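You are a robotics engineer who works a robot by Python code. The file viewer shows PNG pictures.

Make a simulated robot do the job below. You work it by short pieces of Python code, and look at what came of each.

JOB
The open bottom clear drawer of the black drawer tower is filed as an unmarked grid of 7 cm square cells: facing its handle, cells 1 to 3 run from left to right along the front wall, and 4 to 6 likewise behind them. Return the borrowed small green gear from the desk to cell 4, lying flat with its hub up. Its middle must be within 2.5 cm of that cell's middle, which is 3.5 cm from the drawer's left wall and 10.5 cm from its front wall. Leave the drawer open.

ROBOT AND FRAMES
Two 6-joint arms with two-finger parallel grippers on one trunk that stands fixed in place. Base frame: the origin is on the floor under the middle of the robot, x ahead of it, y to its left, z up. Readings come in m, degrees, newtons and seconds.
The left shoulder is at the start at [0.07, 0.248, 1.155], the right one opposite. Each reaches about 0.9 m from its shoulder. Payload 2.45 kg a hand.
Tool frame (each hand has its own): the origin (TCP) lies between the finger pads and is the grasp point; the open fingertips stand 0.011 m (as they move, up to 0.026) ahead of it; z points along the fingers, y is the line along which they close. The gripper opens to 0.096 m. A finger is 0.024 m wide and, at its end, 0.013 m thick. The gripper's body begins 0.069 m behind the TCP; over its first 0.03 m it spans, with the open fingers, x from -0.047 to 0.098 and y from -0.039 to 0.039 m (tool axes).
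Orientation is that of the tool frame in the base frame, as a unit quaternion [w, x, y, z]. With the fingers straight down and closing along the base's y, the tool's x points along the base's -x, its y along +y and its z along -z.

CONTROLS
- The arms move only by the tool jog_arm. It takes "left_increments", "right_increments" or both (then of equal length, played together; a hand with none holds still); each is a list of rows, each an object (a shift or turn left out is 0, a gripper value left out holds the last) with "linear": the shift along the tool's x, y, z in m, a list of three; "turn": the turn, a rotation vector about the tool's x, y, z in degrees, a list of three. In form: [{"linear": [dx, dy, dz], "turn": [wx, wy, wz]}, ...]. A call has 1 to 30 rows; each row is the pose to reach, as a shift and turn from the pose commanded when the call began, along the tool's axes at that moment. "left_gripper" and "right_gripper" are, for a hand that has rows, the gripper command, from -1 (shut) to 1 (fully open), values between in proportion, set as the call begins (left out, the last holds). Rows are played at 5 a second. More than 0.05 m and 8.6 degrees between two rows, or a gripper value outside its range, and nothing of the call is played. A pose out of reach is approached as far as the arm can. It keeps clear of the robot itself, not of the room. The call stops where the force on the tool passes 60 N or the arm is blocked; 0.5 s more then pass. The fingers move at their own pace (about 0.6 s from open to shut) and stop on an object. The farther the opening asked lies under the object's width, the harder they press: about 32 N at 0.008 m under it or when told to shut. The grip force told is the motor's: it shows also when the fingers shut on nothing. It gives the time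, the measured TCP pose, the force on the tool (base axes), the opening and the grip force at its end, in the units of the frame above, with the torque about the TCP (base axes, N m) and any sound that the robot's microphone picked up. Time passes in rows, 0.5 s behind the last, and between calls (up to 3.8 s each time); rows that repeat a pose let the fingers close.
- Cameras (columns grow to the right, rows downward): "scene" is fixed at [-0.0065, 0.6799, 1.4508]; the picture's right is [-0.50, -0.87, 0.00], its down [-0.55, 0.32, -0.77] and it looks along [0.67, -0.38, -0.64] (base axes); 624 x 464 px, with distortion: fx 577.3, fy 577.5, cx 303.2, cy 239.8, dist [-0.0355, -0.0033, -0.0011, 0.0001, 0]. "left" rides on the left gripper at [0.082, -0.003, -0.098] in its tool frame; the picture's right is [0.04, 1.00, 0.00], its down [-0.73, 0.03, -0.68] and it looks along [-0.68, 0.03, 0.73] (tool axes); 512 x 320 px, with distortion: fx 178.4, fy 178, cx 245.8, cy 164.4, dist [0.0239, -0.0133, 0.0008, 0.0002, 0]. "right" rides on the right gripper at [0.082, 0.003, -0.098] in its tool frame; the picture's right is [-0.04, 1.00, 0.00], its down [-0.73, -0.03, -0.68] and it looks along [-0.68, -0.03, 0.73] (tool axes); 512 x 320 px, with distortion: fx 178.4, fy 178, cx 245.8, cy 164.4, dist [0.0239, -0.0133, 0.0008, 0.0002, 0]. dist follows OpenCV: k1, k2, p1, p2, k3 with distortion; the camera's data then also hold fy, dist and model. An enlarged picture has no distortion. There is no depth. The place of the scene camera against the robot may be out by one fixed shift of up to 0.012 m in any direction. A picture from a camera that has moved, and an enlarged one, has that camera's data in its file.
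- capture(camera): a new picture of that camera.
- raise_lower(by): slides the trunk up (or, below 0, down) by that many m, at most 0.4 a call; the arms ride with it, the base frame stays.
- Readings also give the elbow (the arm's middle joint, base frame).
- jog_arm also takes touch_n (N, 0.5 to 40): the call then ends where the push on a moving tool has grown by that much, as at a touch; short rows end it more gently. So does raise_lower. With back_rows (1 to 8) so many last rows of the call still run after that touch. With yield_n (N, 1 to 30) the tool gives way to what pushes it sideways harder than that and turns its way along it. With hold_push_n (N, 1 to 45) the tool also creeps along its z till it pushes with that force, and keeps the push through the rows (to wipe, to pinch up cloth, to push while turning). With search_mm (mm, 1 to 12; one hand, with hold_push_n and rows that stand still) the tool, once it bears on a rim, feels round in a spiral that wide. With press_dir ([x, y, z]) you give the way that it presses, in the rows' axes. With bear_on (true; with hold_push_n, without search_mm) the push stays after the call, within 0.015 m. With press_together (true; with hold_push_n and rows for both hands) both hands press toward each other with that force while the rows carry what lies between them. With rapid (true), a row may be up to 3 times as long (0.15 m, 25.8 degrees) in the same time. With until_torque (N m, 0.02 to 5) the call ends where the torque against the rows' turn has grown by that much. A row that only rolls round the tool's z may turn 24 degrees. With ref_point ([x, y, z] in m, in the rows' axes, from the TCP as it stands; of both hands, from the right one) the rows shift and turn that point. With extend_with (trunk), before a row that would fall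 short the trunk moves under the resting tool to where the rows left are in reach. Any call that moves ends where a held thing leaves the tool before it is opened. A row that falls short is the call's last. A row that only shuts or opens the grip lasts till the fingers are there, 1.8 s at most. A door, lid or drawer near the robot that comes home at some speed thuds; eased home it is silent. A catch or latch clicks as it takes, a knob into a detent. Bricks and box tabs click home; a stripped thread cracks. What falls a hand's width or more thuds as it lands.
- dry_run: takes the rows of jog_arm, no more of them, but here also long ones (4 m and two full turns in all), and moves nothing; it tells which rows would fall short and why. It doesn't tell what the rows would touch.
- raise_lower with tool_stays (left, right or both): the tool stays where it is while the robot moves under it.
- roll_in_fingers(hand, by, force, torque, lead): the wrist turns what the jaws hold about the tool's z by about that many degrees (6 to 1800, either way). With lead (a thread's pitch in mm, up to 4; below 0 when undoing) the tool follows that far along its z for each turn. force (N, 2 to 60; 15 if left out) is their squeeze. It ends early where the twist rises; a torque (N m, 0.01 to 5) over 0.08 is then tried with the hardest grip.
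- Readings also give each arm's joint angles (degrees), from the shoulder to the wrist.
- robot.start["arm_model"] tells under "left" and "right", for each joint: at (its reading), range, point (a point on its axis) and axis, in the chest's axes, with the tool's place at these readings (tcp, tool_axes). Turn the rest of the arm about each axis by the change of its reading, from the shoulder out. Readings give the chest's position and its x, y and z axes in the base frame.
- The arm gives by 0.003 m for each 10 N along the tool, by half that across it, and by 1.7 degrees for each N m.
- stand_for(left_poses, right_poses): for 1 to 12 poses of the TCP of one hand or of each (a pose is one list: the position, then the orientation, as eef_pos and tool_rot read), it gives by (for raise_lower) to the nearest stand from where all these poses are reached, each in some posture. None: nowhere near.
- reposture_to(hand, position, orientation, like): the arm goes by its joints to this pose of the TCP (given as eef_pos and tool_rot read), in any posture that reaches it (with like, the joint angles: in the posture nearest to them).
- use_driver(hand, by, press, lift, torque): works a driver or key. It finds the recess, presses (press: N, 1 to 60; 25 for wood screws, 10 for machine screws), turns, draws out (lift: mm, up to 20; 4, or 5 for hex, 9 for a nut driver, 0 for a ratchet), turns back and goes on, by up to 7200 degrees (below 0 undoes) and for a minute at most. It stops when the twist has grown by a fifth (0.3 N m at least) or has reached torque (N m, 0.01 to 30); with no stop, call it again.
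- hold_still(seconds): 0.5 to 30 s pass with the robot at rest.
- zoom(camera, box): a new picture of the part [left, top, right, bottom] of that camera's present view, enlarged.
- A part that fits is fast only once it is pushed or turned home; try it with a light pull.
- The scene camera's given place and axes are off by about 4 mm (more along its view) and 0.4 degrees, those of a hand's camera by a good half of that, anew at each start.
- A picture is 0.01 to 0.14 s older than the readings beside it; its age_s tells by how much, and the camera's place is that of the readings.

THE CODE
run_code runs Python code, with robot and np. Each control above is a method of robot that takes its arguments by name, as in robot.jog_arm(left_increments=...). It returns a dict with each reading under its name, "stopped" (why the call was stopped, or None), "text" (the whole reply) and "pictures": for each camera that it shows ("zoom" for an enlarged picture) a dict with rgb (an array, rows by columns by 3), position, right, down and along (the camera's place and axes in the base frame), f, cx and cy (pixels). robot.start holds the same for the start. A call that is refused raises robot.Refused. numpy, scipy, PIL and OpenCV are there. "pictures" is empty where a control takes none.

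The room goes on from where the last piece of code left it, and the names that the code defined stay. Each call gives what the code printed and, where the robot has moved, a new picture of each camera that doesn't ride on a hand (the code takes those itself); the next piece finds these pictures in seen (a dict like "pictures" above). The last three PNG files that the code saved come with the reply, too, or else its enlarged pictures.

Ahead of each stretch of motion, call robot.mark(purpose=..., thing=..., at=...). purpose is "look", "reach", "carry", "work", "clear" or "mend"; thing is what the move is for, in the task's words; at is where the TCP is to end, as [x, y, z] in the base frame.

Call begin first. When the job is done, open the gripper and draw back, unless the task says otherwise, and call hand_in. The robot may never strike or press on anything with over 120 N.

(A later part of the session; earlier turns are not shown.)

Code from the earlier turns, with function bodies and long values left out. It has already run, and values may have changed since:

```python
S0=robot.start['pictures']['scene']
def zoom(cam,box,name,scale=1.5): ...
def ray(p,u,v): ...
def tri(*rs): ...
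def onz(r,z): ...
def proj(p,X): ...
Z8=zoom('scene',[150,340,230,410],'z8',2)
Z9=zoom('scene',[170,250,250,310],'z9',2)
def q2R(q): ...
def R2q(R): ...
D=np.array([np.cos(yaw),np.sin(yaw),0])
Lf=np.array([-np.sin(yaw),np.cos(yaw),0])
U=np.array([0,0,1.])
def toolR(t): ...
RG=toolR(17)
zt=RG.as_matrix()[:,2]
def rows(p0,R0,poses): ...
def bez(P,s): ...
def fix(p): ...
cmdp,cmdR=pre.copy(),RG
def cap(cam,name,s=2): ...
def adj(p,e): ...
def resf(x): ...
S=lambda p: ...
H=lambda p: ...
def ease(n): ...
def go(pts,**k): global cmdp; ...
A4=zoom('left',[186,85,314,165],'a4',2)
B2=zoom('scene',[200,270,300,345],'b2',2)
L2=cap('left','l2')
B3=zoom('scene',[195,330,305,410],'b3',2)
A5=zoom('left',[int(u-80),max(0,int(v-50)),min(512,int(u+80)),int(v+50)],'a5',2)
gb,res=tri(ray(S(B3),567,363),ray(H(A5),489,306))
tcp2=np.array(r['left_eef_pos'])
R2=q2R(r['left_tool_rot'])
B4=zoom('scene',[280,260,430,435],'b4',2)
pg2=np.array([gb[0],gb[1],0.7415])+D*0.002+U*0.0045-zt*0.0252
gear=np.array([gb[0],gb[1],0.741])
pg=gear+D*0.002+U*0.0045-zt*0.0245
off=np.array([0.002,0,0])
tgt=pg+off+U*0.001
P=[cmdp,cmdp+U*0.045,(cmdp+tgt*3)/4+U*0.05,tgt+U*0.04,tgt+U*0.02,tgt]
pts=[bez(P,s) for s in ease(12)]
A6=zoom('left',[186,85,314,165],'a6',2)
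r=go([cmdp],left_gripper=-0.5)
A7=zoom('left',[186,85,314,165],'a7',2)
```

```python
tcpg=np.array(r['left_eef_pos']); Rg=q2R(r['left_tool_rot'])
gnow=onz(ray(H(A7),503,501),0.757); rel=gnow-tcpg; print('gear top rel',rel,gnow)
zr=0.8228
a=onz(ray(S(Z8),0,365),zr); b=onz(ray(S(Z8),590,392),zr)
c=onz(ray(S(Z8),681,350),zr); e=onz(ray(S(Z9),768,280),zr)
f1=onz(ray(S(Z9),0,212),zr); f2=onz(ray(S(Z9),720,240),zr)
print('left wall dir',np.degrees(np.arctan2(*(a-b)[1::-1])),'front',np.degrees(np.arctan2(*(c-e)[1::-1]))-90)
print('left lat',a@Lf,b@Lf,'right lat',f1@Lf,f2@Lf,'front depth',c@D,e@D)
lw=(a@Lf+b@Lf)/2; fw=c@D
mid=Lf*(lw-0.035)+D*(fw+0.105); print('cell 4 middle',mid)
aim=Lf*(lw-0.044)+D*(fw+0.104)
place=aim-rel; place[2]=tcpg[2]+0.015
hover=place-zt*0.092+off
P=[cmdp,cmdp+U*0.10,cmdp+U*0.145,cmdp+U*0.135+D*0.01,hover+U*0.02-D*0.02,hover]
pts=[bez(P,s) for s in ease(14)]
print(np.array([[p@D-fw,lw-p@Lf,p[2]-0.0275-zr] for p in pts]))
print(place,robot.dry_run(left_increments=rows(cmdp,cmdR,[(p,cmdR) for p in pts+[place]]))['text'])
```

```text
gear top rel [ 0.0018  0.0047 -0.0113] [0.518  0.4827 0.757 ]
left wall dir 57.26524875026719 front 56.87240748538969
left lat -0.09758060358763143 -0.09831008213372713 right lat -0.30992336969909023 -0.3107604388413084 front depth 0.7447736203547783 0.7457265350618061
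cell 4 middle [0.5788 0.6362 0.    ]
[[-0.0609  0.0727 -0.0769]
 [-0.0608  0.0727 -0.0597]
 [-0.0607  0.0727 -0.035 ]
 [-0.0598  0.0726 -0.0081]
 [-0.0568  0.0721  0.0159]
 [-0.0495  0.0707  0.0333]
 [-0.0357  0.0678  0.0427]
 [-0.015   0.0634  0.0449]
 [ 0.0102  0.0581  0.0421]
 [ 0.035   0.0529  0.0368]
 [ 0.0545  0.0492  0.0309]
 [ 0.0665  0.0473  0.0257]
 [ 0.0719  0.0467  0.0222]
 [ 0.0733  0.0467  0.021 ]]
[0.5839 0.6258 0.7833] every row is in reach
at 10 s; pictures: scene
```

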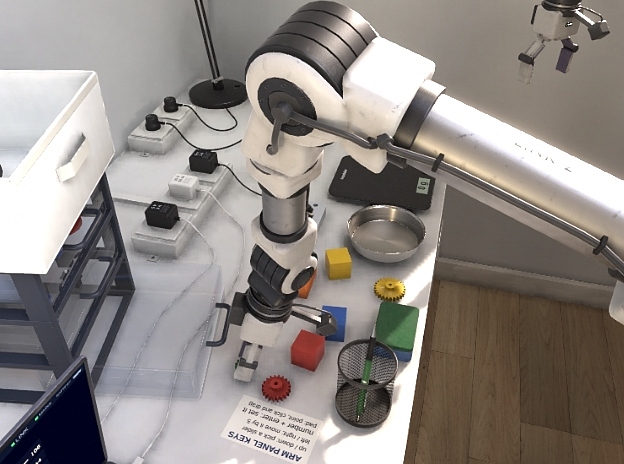

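```python
robot.mark(purpose='carry',thing='small green gear',at=place.tolist())
r=go(pts)
A8=zoom('left',[126,50,374,260],'a8',2)
B6=zoom('scene',[40,220,300,420],'b6',2)
A9=zoom('left',[186,85,314,165],'a9',2)
```

```text
stopped None cmd [0.5711 0.6033 0.8713]
time: 13.3
left_eef_pos: [0.5681, 0.6054, 0.8725]
left_tool_rot: [0.131, -0.468, 0.871, 0.072]
left_ft_force: [-0.1, -0.6, 0.9]
left_wrist_torque: [-0.01, 0.01, 0.02]
left_finger_gap: 0.0313
left_finger_force: 24.6
left_joint angles: [126.0, 43.1, 0.0, 83.2, -62.8, -32.2, 69.9]
left_elbow: [0.3062, 0.5029, 1.2903]
left joints allow a turn about the tool's z of: [240.0, -100.0]
a8 (320, 512, 3) 273.0 249.7 174.2
b6 (458, 624, 3) 1308.1 617.5 44.8
a9 (320, 512, 3) 714.3 239.3 317.3
at 13 s; pictures: scene, a8.png, b6.png, a9.png
```

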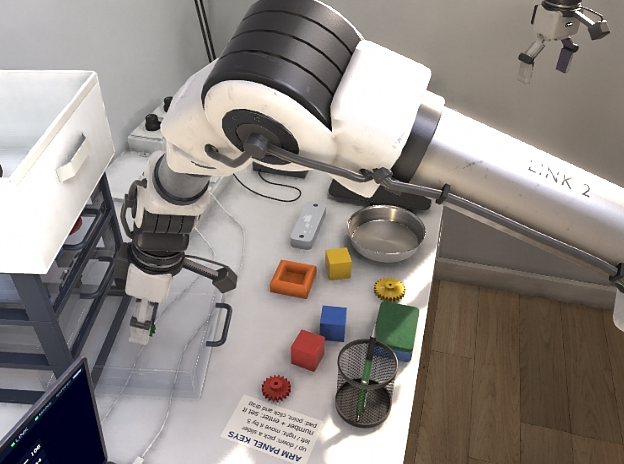

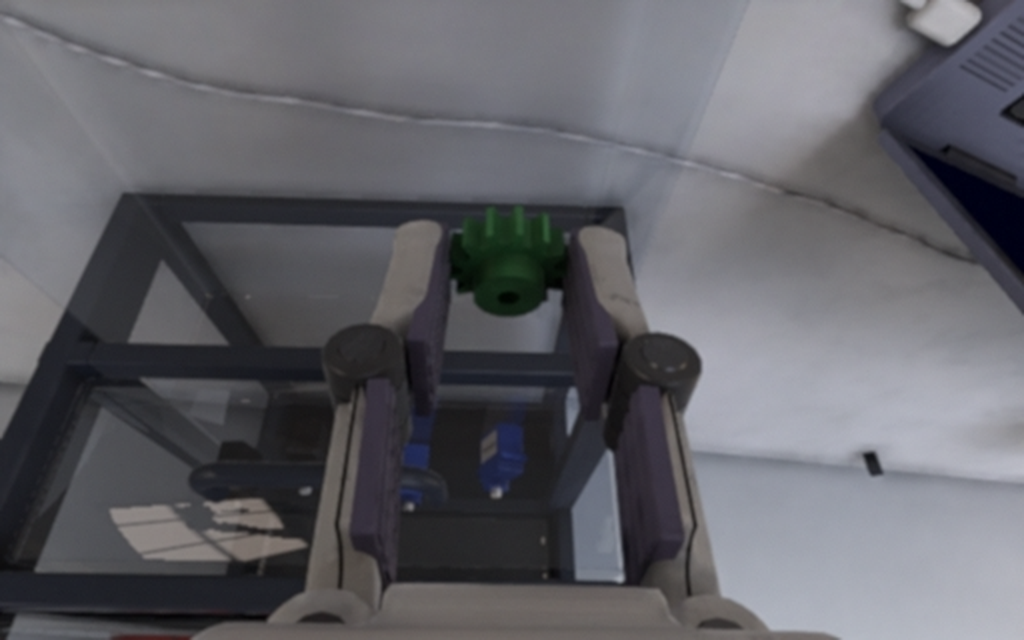

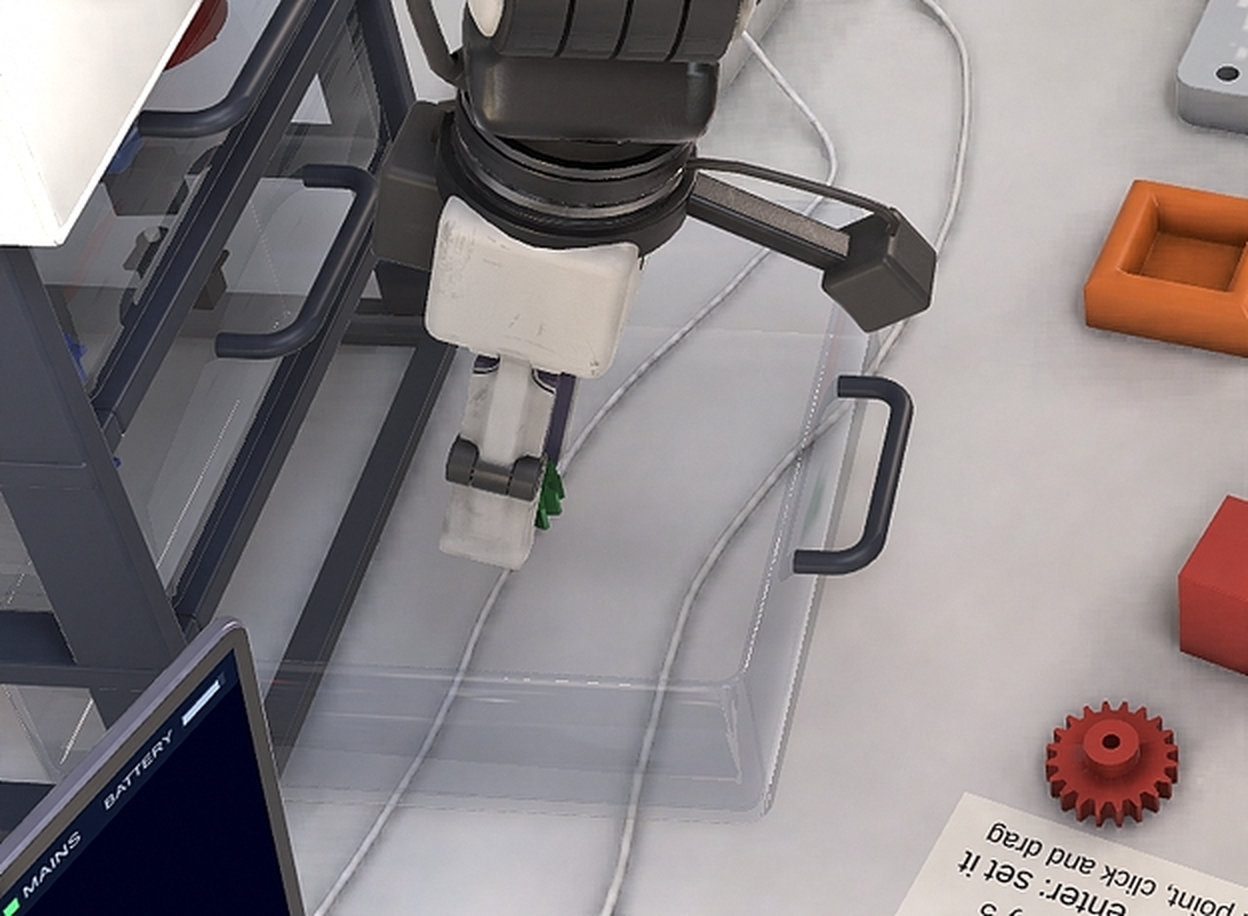

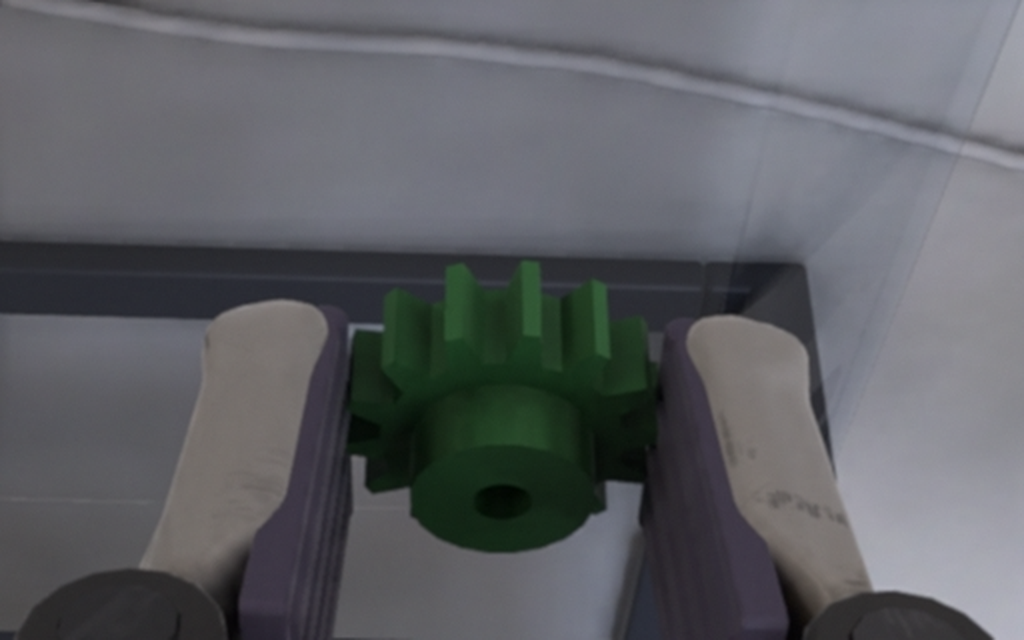

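```python
t=np.array(r['left_eef_pos'])
for uv in [(1000,0),(905,235)]:
    X=onz(ray(H(A9),*uv),zr); print('inner rim',X@Lf,lw,'from tcp',(X-t)@Lf)
X=onz(ray(H(A9),748,210),0.756); print('floor edge',X@Lf)
X,res=tri(ray(S(B6),218,346),ray(H(A8),436,487)); print('handle2 root',X,res,X@D-fw,lw-X@Lf)
Y=onz(ray(S(B6),312,335),X[2]); print('outer',Y@D-fw)
print('box corner at place',(place+RG.apply([-0.047,0,-0.075]))@D-fw)
print('offset cmd-meas',cmdp-t)
```

```text
inner rim -0.09567907230680368 -0.09794534286067928 from tcp 0.04533695876568128
inner rim -0.09579192429640795 -0.09794534286067928 from tcp 0.045224106776076994
floor edge -0.09557727952858995
handle2 root [0.6389 0.6709 0.8856] [0.0018, 0.0018] 0.16700636556637838 0.06611610316936116
outer 0.14090552410214807
box corner at place 0.12211432952621804
offset cmd-meas [ 0.003  -0.0021 -0.0012]
at 13 s; pictures: none, as the robot has not moved
```

```python
tgt=cmdp+zt*0.083
r=go([cmdp+(tgt-cmdp)*s for s in ease(7)])
if not r['stopped'] and np.linalg.norm(r['left_ft_force'])<3:
    r=go([cmdp-U*0.002*i for i in range(1,9)],touch_n=2.0)
A10=zoom('left',[166,75,334,215],'a10',2)
B7=zoom('scene',[40,240,280,420],'b7',2)
```

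```text
stopped None cmd [0.5844 0.6236 0.7919]
time: 15.9
left_eef_pos: [0.5805, 0.624, 0.7939]
left_tool_rot: [0.13, -0.47, 0.87, 0.072]
left_ft_force: [0.2, -0.6, 0.3]
left_wrist_torque: [-0.02, 0.0, -0.01]
left_finger_gap: 0.0313
left_finger_force: 24.8
left_joint angles: [110.4, 39.8, 0.0, 71.4, -47.1, -24.6, 58.4]
left_elbow: [0.3518, 0.4905, 1.2251]
left joints allow a turn about the tool's z of: [230.0, -110.0]
stopped stopped in row 8 (left hand): the force on the tool changed by as much as was asked; the commanded pose now lies on the row's line, as far along as the tool got cmd [0.583  0.6234 0.7813]
time: 18.1
left_eef_pos: [0.583, 0.6234, 0.7813]
left_tool_rot: [0.13, -0.47, 0.87, 0.072]
left_ft_force: [-0.8, 0.1, -0.4]
left_wrist_torque: [-0.03, -0.02, 0.03]
left_finger_gap: 0.0313
left_finger_force: 24.9
left_joint angles: [108.4, 39.3, 0.0, 70.2, -45.2, -23.6, 57.4]
left_elbow: [0.3544, 0.4859, 1.2163]
left joints allow a turn about the tool's z of: [230.0, -110.0]
stopped in row 8 (left hand): the force on the tool changed by as much as was asked; the commanded pose now lies on the row's line, as far along as the tool got
a10 (320, 512, 3) 408.2 246.5 204.1
b7 (458, 624, 3) 1451.4 676.0 -0.5
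at 18 s; pictures: scene, a10.png, b7.png
```

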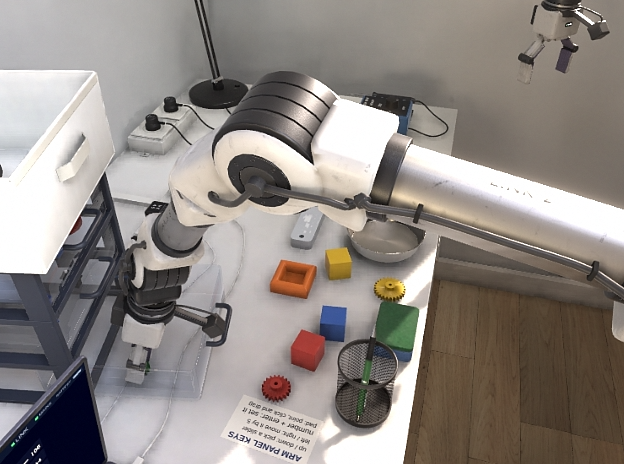

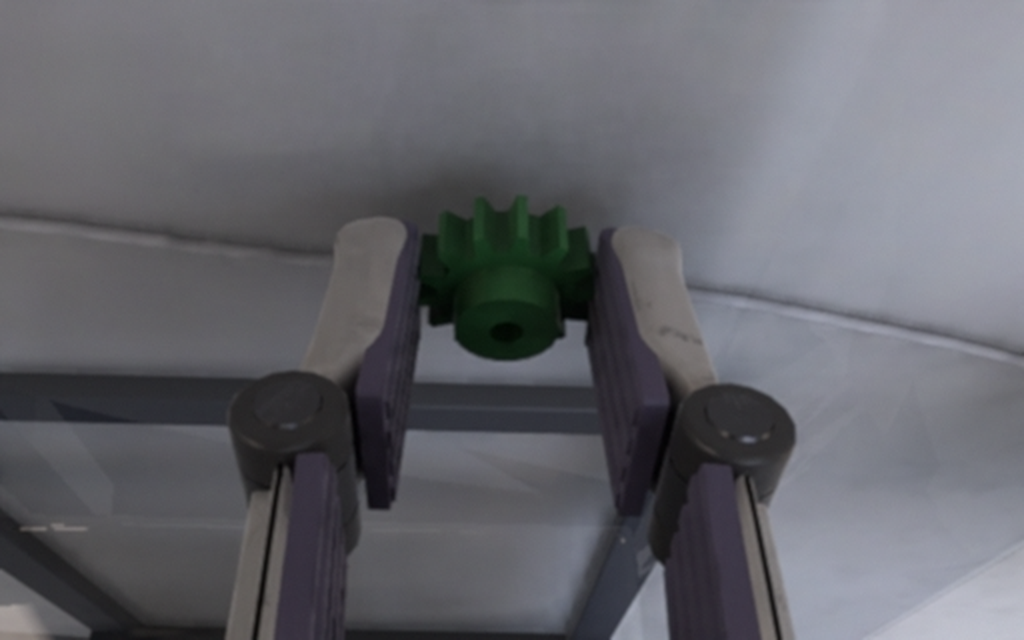

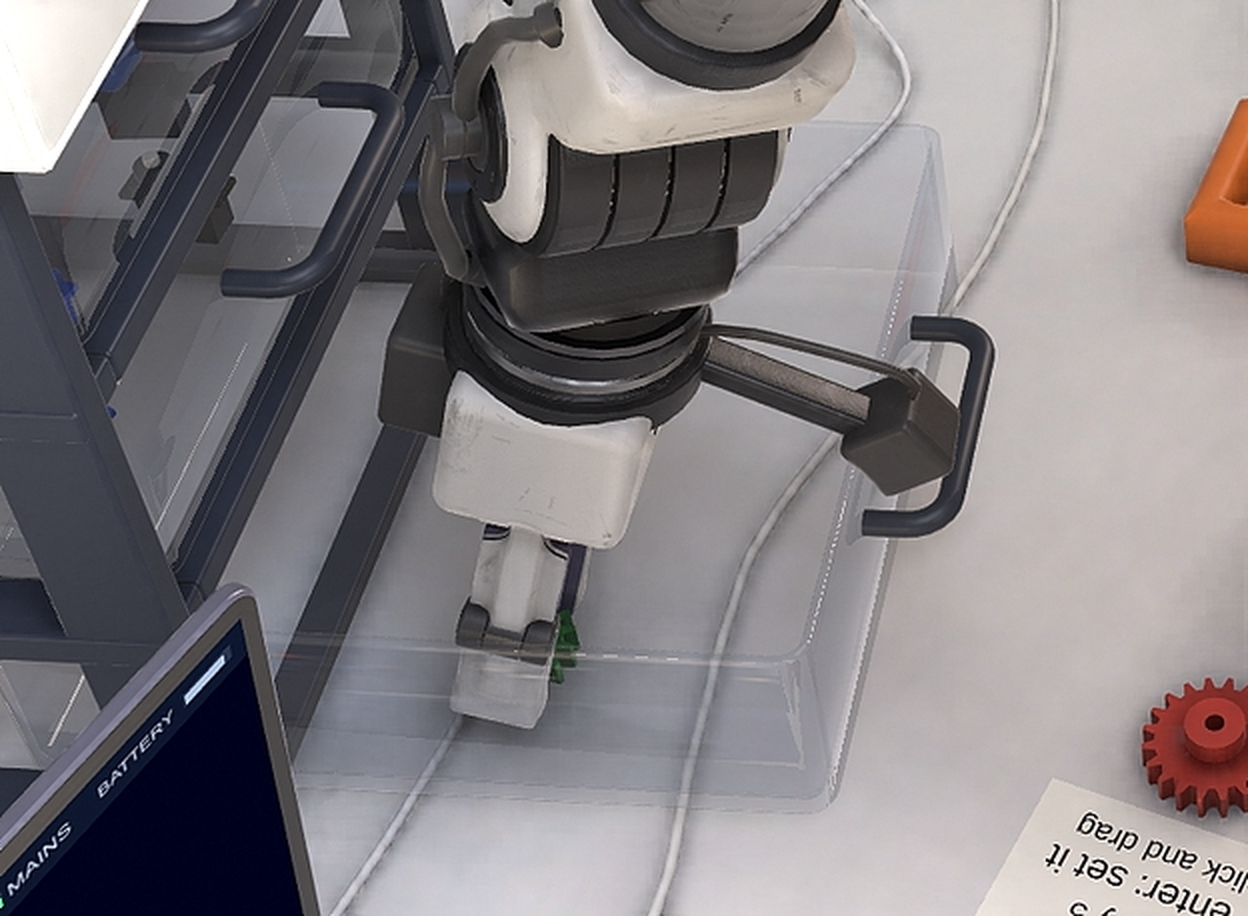

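```python
end=np.array([0.56,0.48,0.99])
robot.mark(purpose='clear',thing='small green gear',at=end.tolist())
r=go([cmdp],left_gripper=-0.17)
if r['left_finger_gap']>0.036 and np.linalg.norm(r['left_ft_force'])<4:
    P=[cmdp,cmdp-zt*0.09,cmdp-zt*0.15,cmdp-zt*0.2,end]
    r=go([bez(P,s) for s in ease(13)])
B8=zoom('scene',[60,245,260,405],'b8',2)
B9=zoom('scene',[95,330,185,400],'b9',2)
u,v=proj(H(cap('left','l3')),[0.585,0.628,0.77])/2
A11=zoom('left',[int(u-80),int(v-60),int(u+80),int(v+40)],'a11',2)
import os; os.remove('l3.png')
```

```text
stopped None cmd [0.583  0.6234 0.7813]
time: 18.6
left_eef_pos: [0.5816, 0.6248, 0.7817]
left_tool_rot: [0.129, -0.469, 0.871, 0.07]
left_ft_force: [-0.6, 0.8, -0.3]
left_mean force: [0.09, -0.06, -0.05]
left_wrist_torque: [-0.04, -0.03, 0.01]
left_finger_gap: 0.0401
left_finger_force: 0.1
left_joint angles: [108.3, 39.2, 0.0, 70.1, -44.8, -23.6, 57.0]
left_elbow: [0.3586, 0.4868, 1.2162]
left joints allow a turn about the tool's z of: [230.0, -110.0]
stopped None cmd [0.56 0.48 0.99]
time: 21.8
left_eef_pos: [0.5602, 0.4794, 0.9912]
left_tool_rot: [0.13, -0.469, 0.87, 0.072]
left_ft_force: [0.4, 0.8, 0.0]
left_wrist_torque: [0.02, 0.0, -0.01]
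left_finger_gap: 0.0401
left_finger_force: 0.1
left_joint angles: [143.7, 31.2, 0.0, 101.3, -61.7, -39.5, 83.7]
left_elbow: [0.2861, 0.4423, 1.3968]
left joints allow a turn about the tool's z of: [250.0, -90.0]
b8 (458, 624, 3) 1635.0 721.1 -14.7
b9 (458, 624, 3) 3719.1 1370.0 -582.9
a11 (320, 512, 3) 574.1 163.1 388.6
at 22 s; pictures: scene, b8.png, b9.png, a11.png
```

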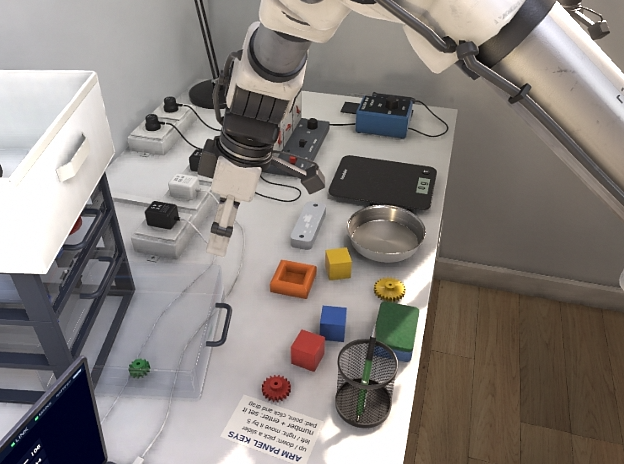

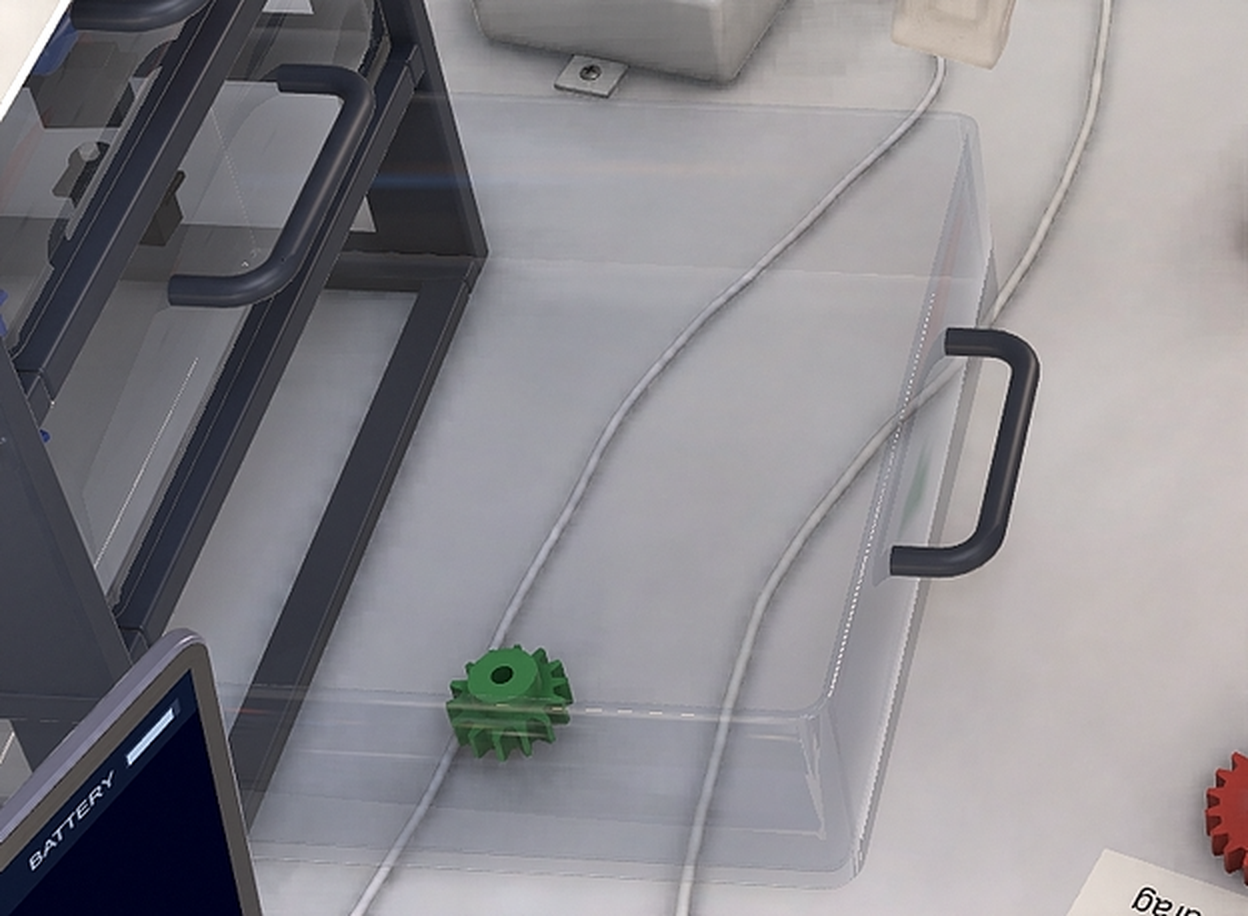

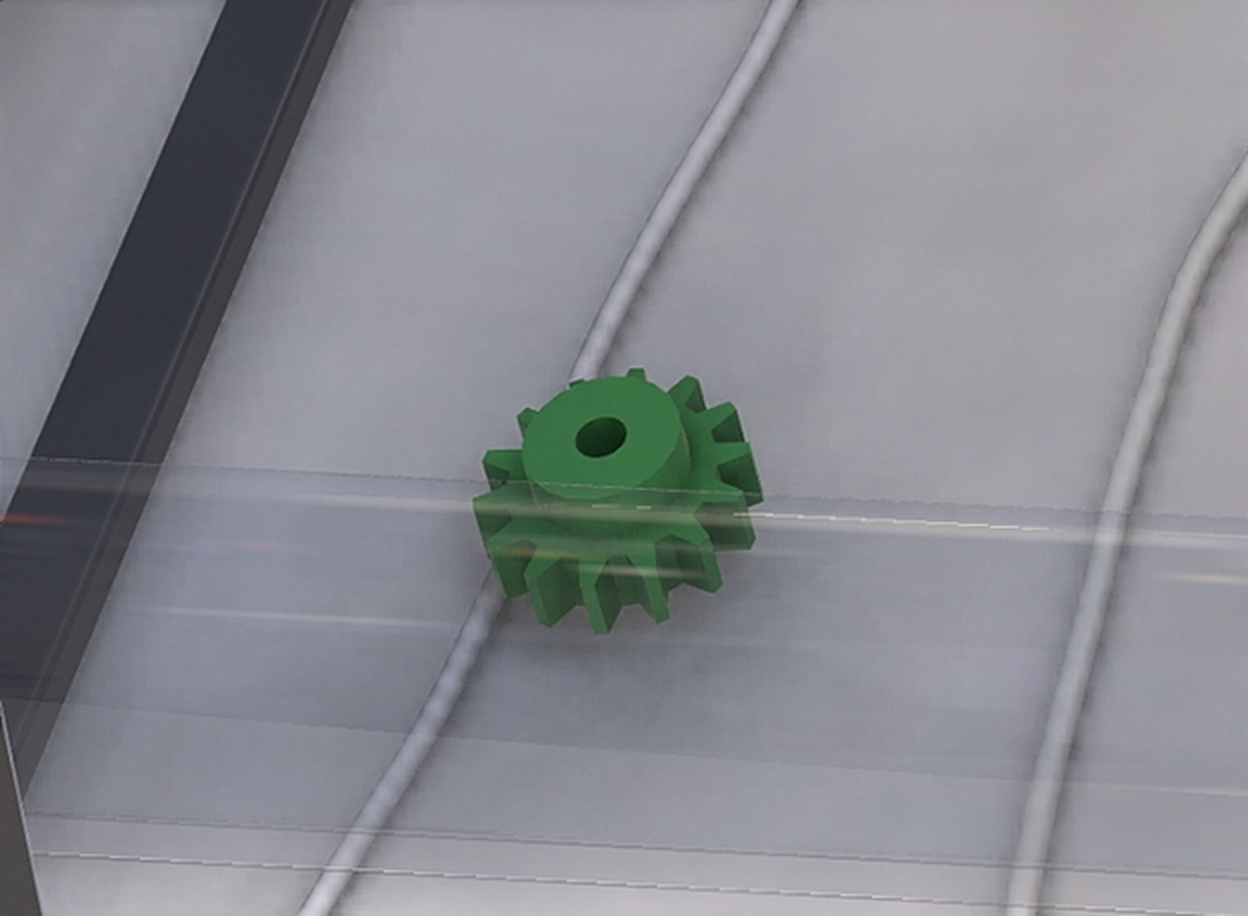

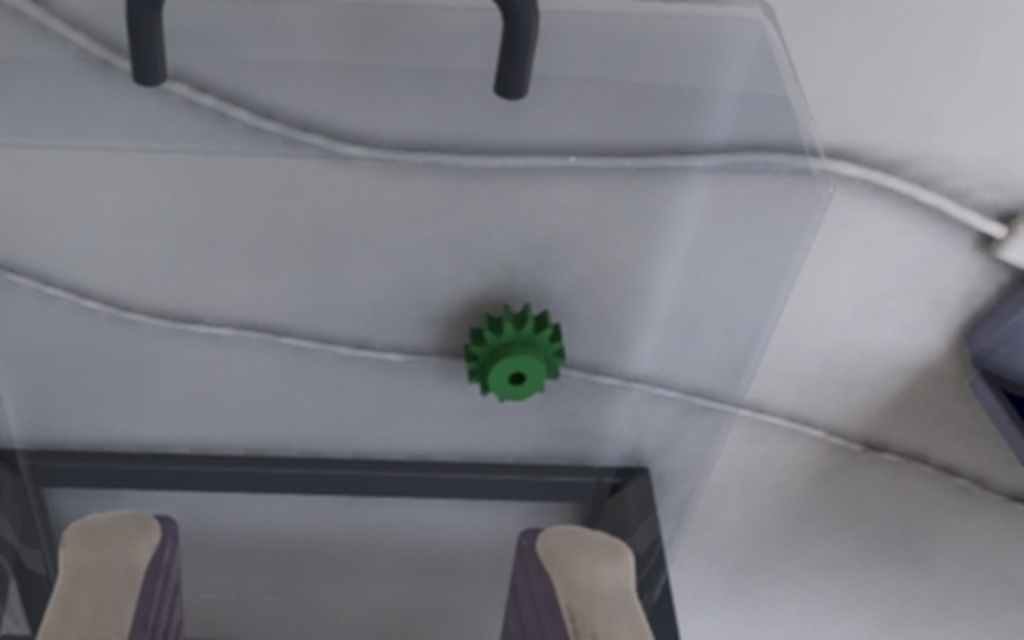

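```python
X,res=tri(ray(S(B9),601,437),ray(H(A11),517,378))
print(X,res,'from left wall',lw-X@Lf,'from front wall',X@D-fw,'error',np.linalg.norm((X-mid)[:2]))
```

```text
[0.5843 0.6257 0.7714] [0.0003, 0.0003] from left wall 0.0453885378169122 from front wall 0.09927256598631307 error 0.011862766049895557
at 22 s; pictures: none, as the robot has not moved
```

Request:
hand_in()

```text
Handed in.
```

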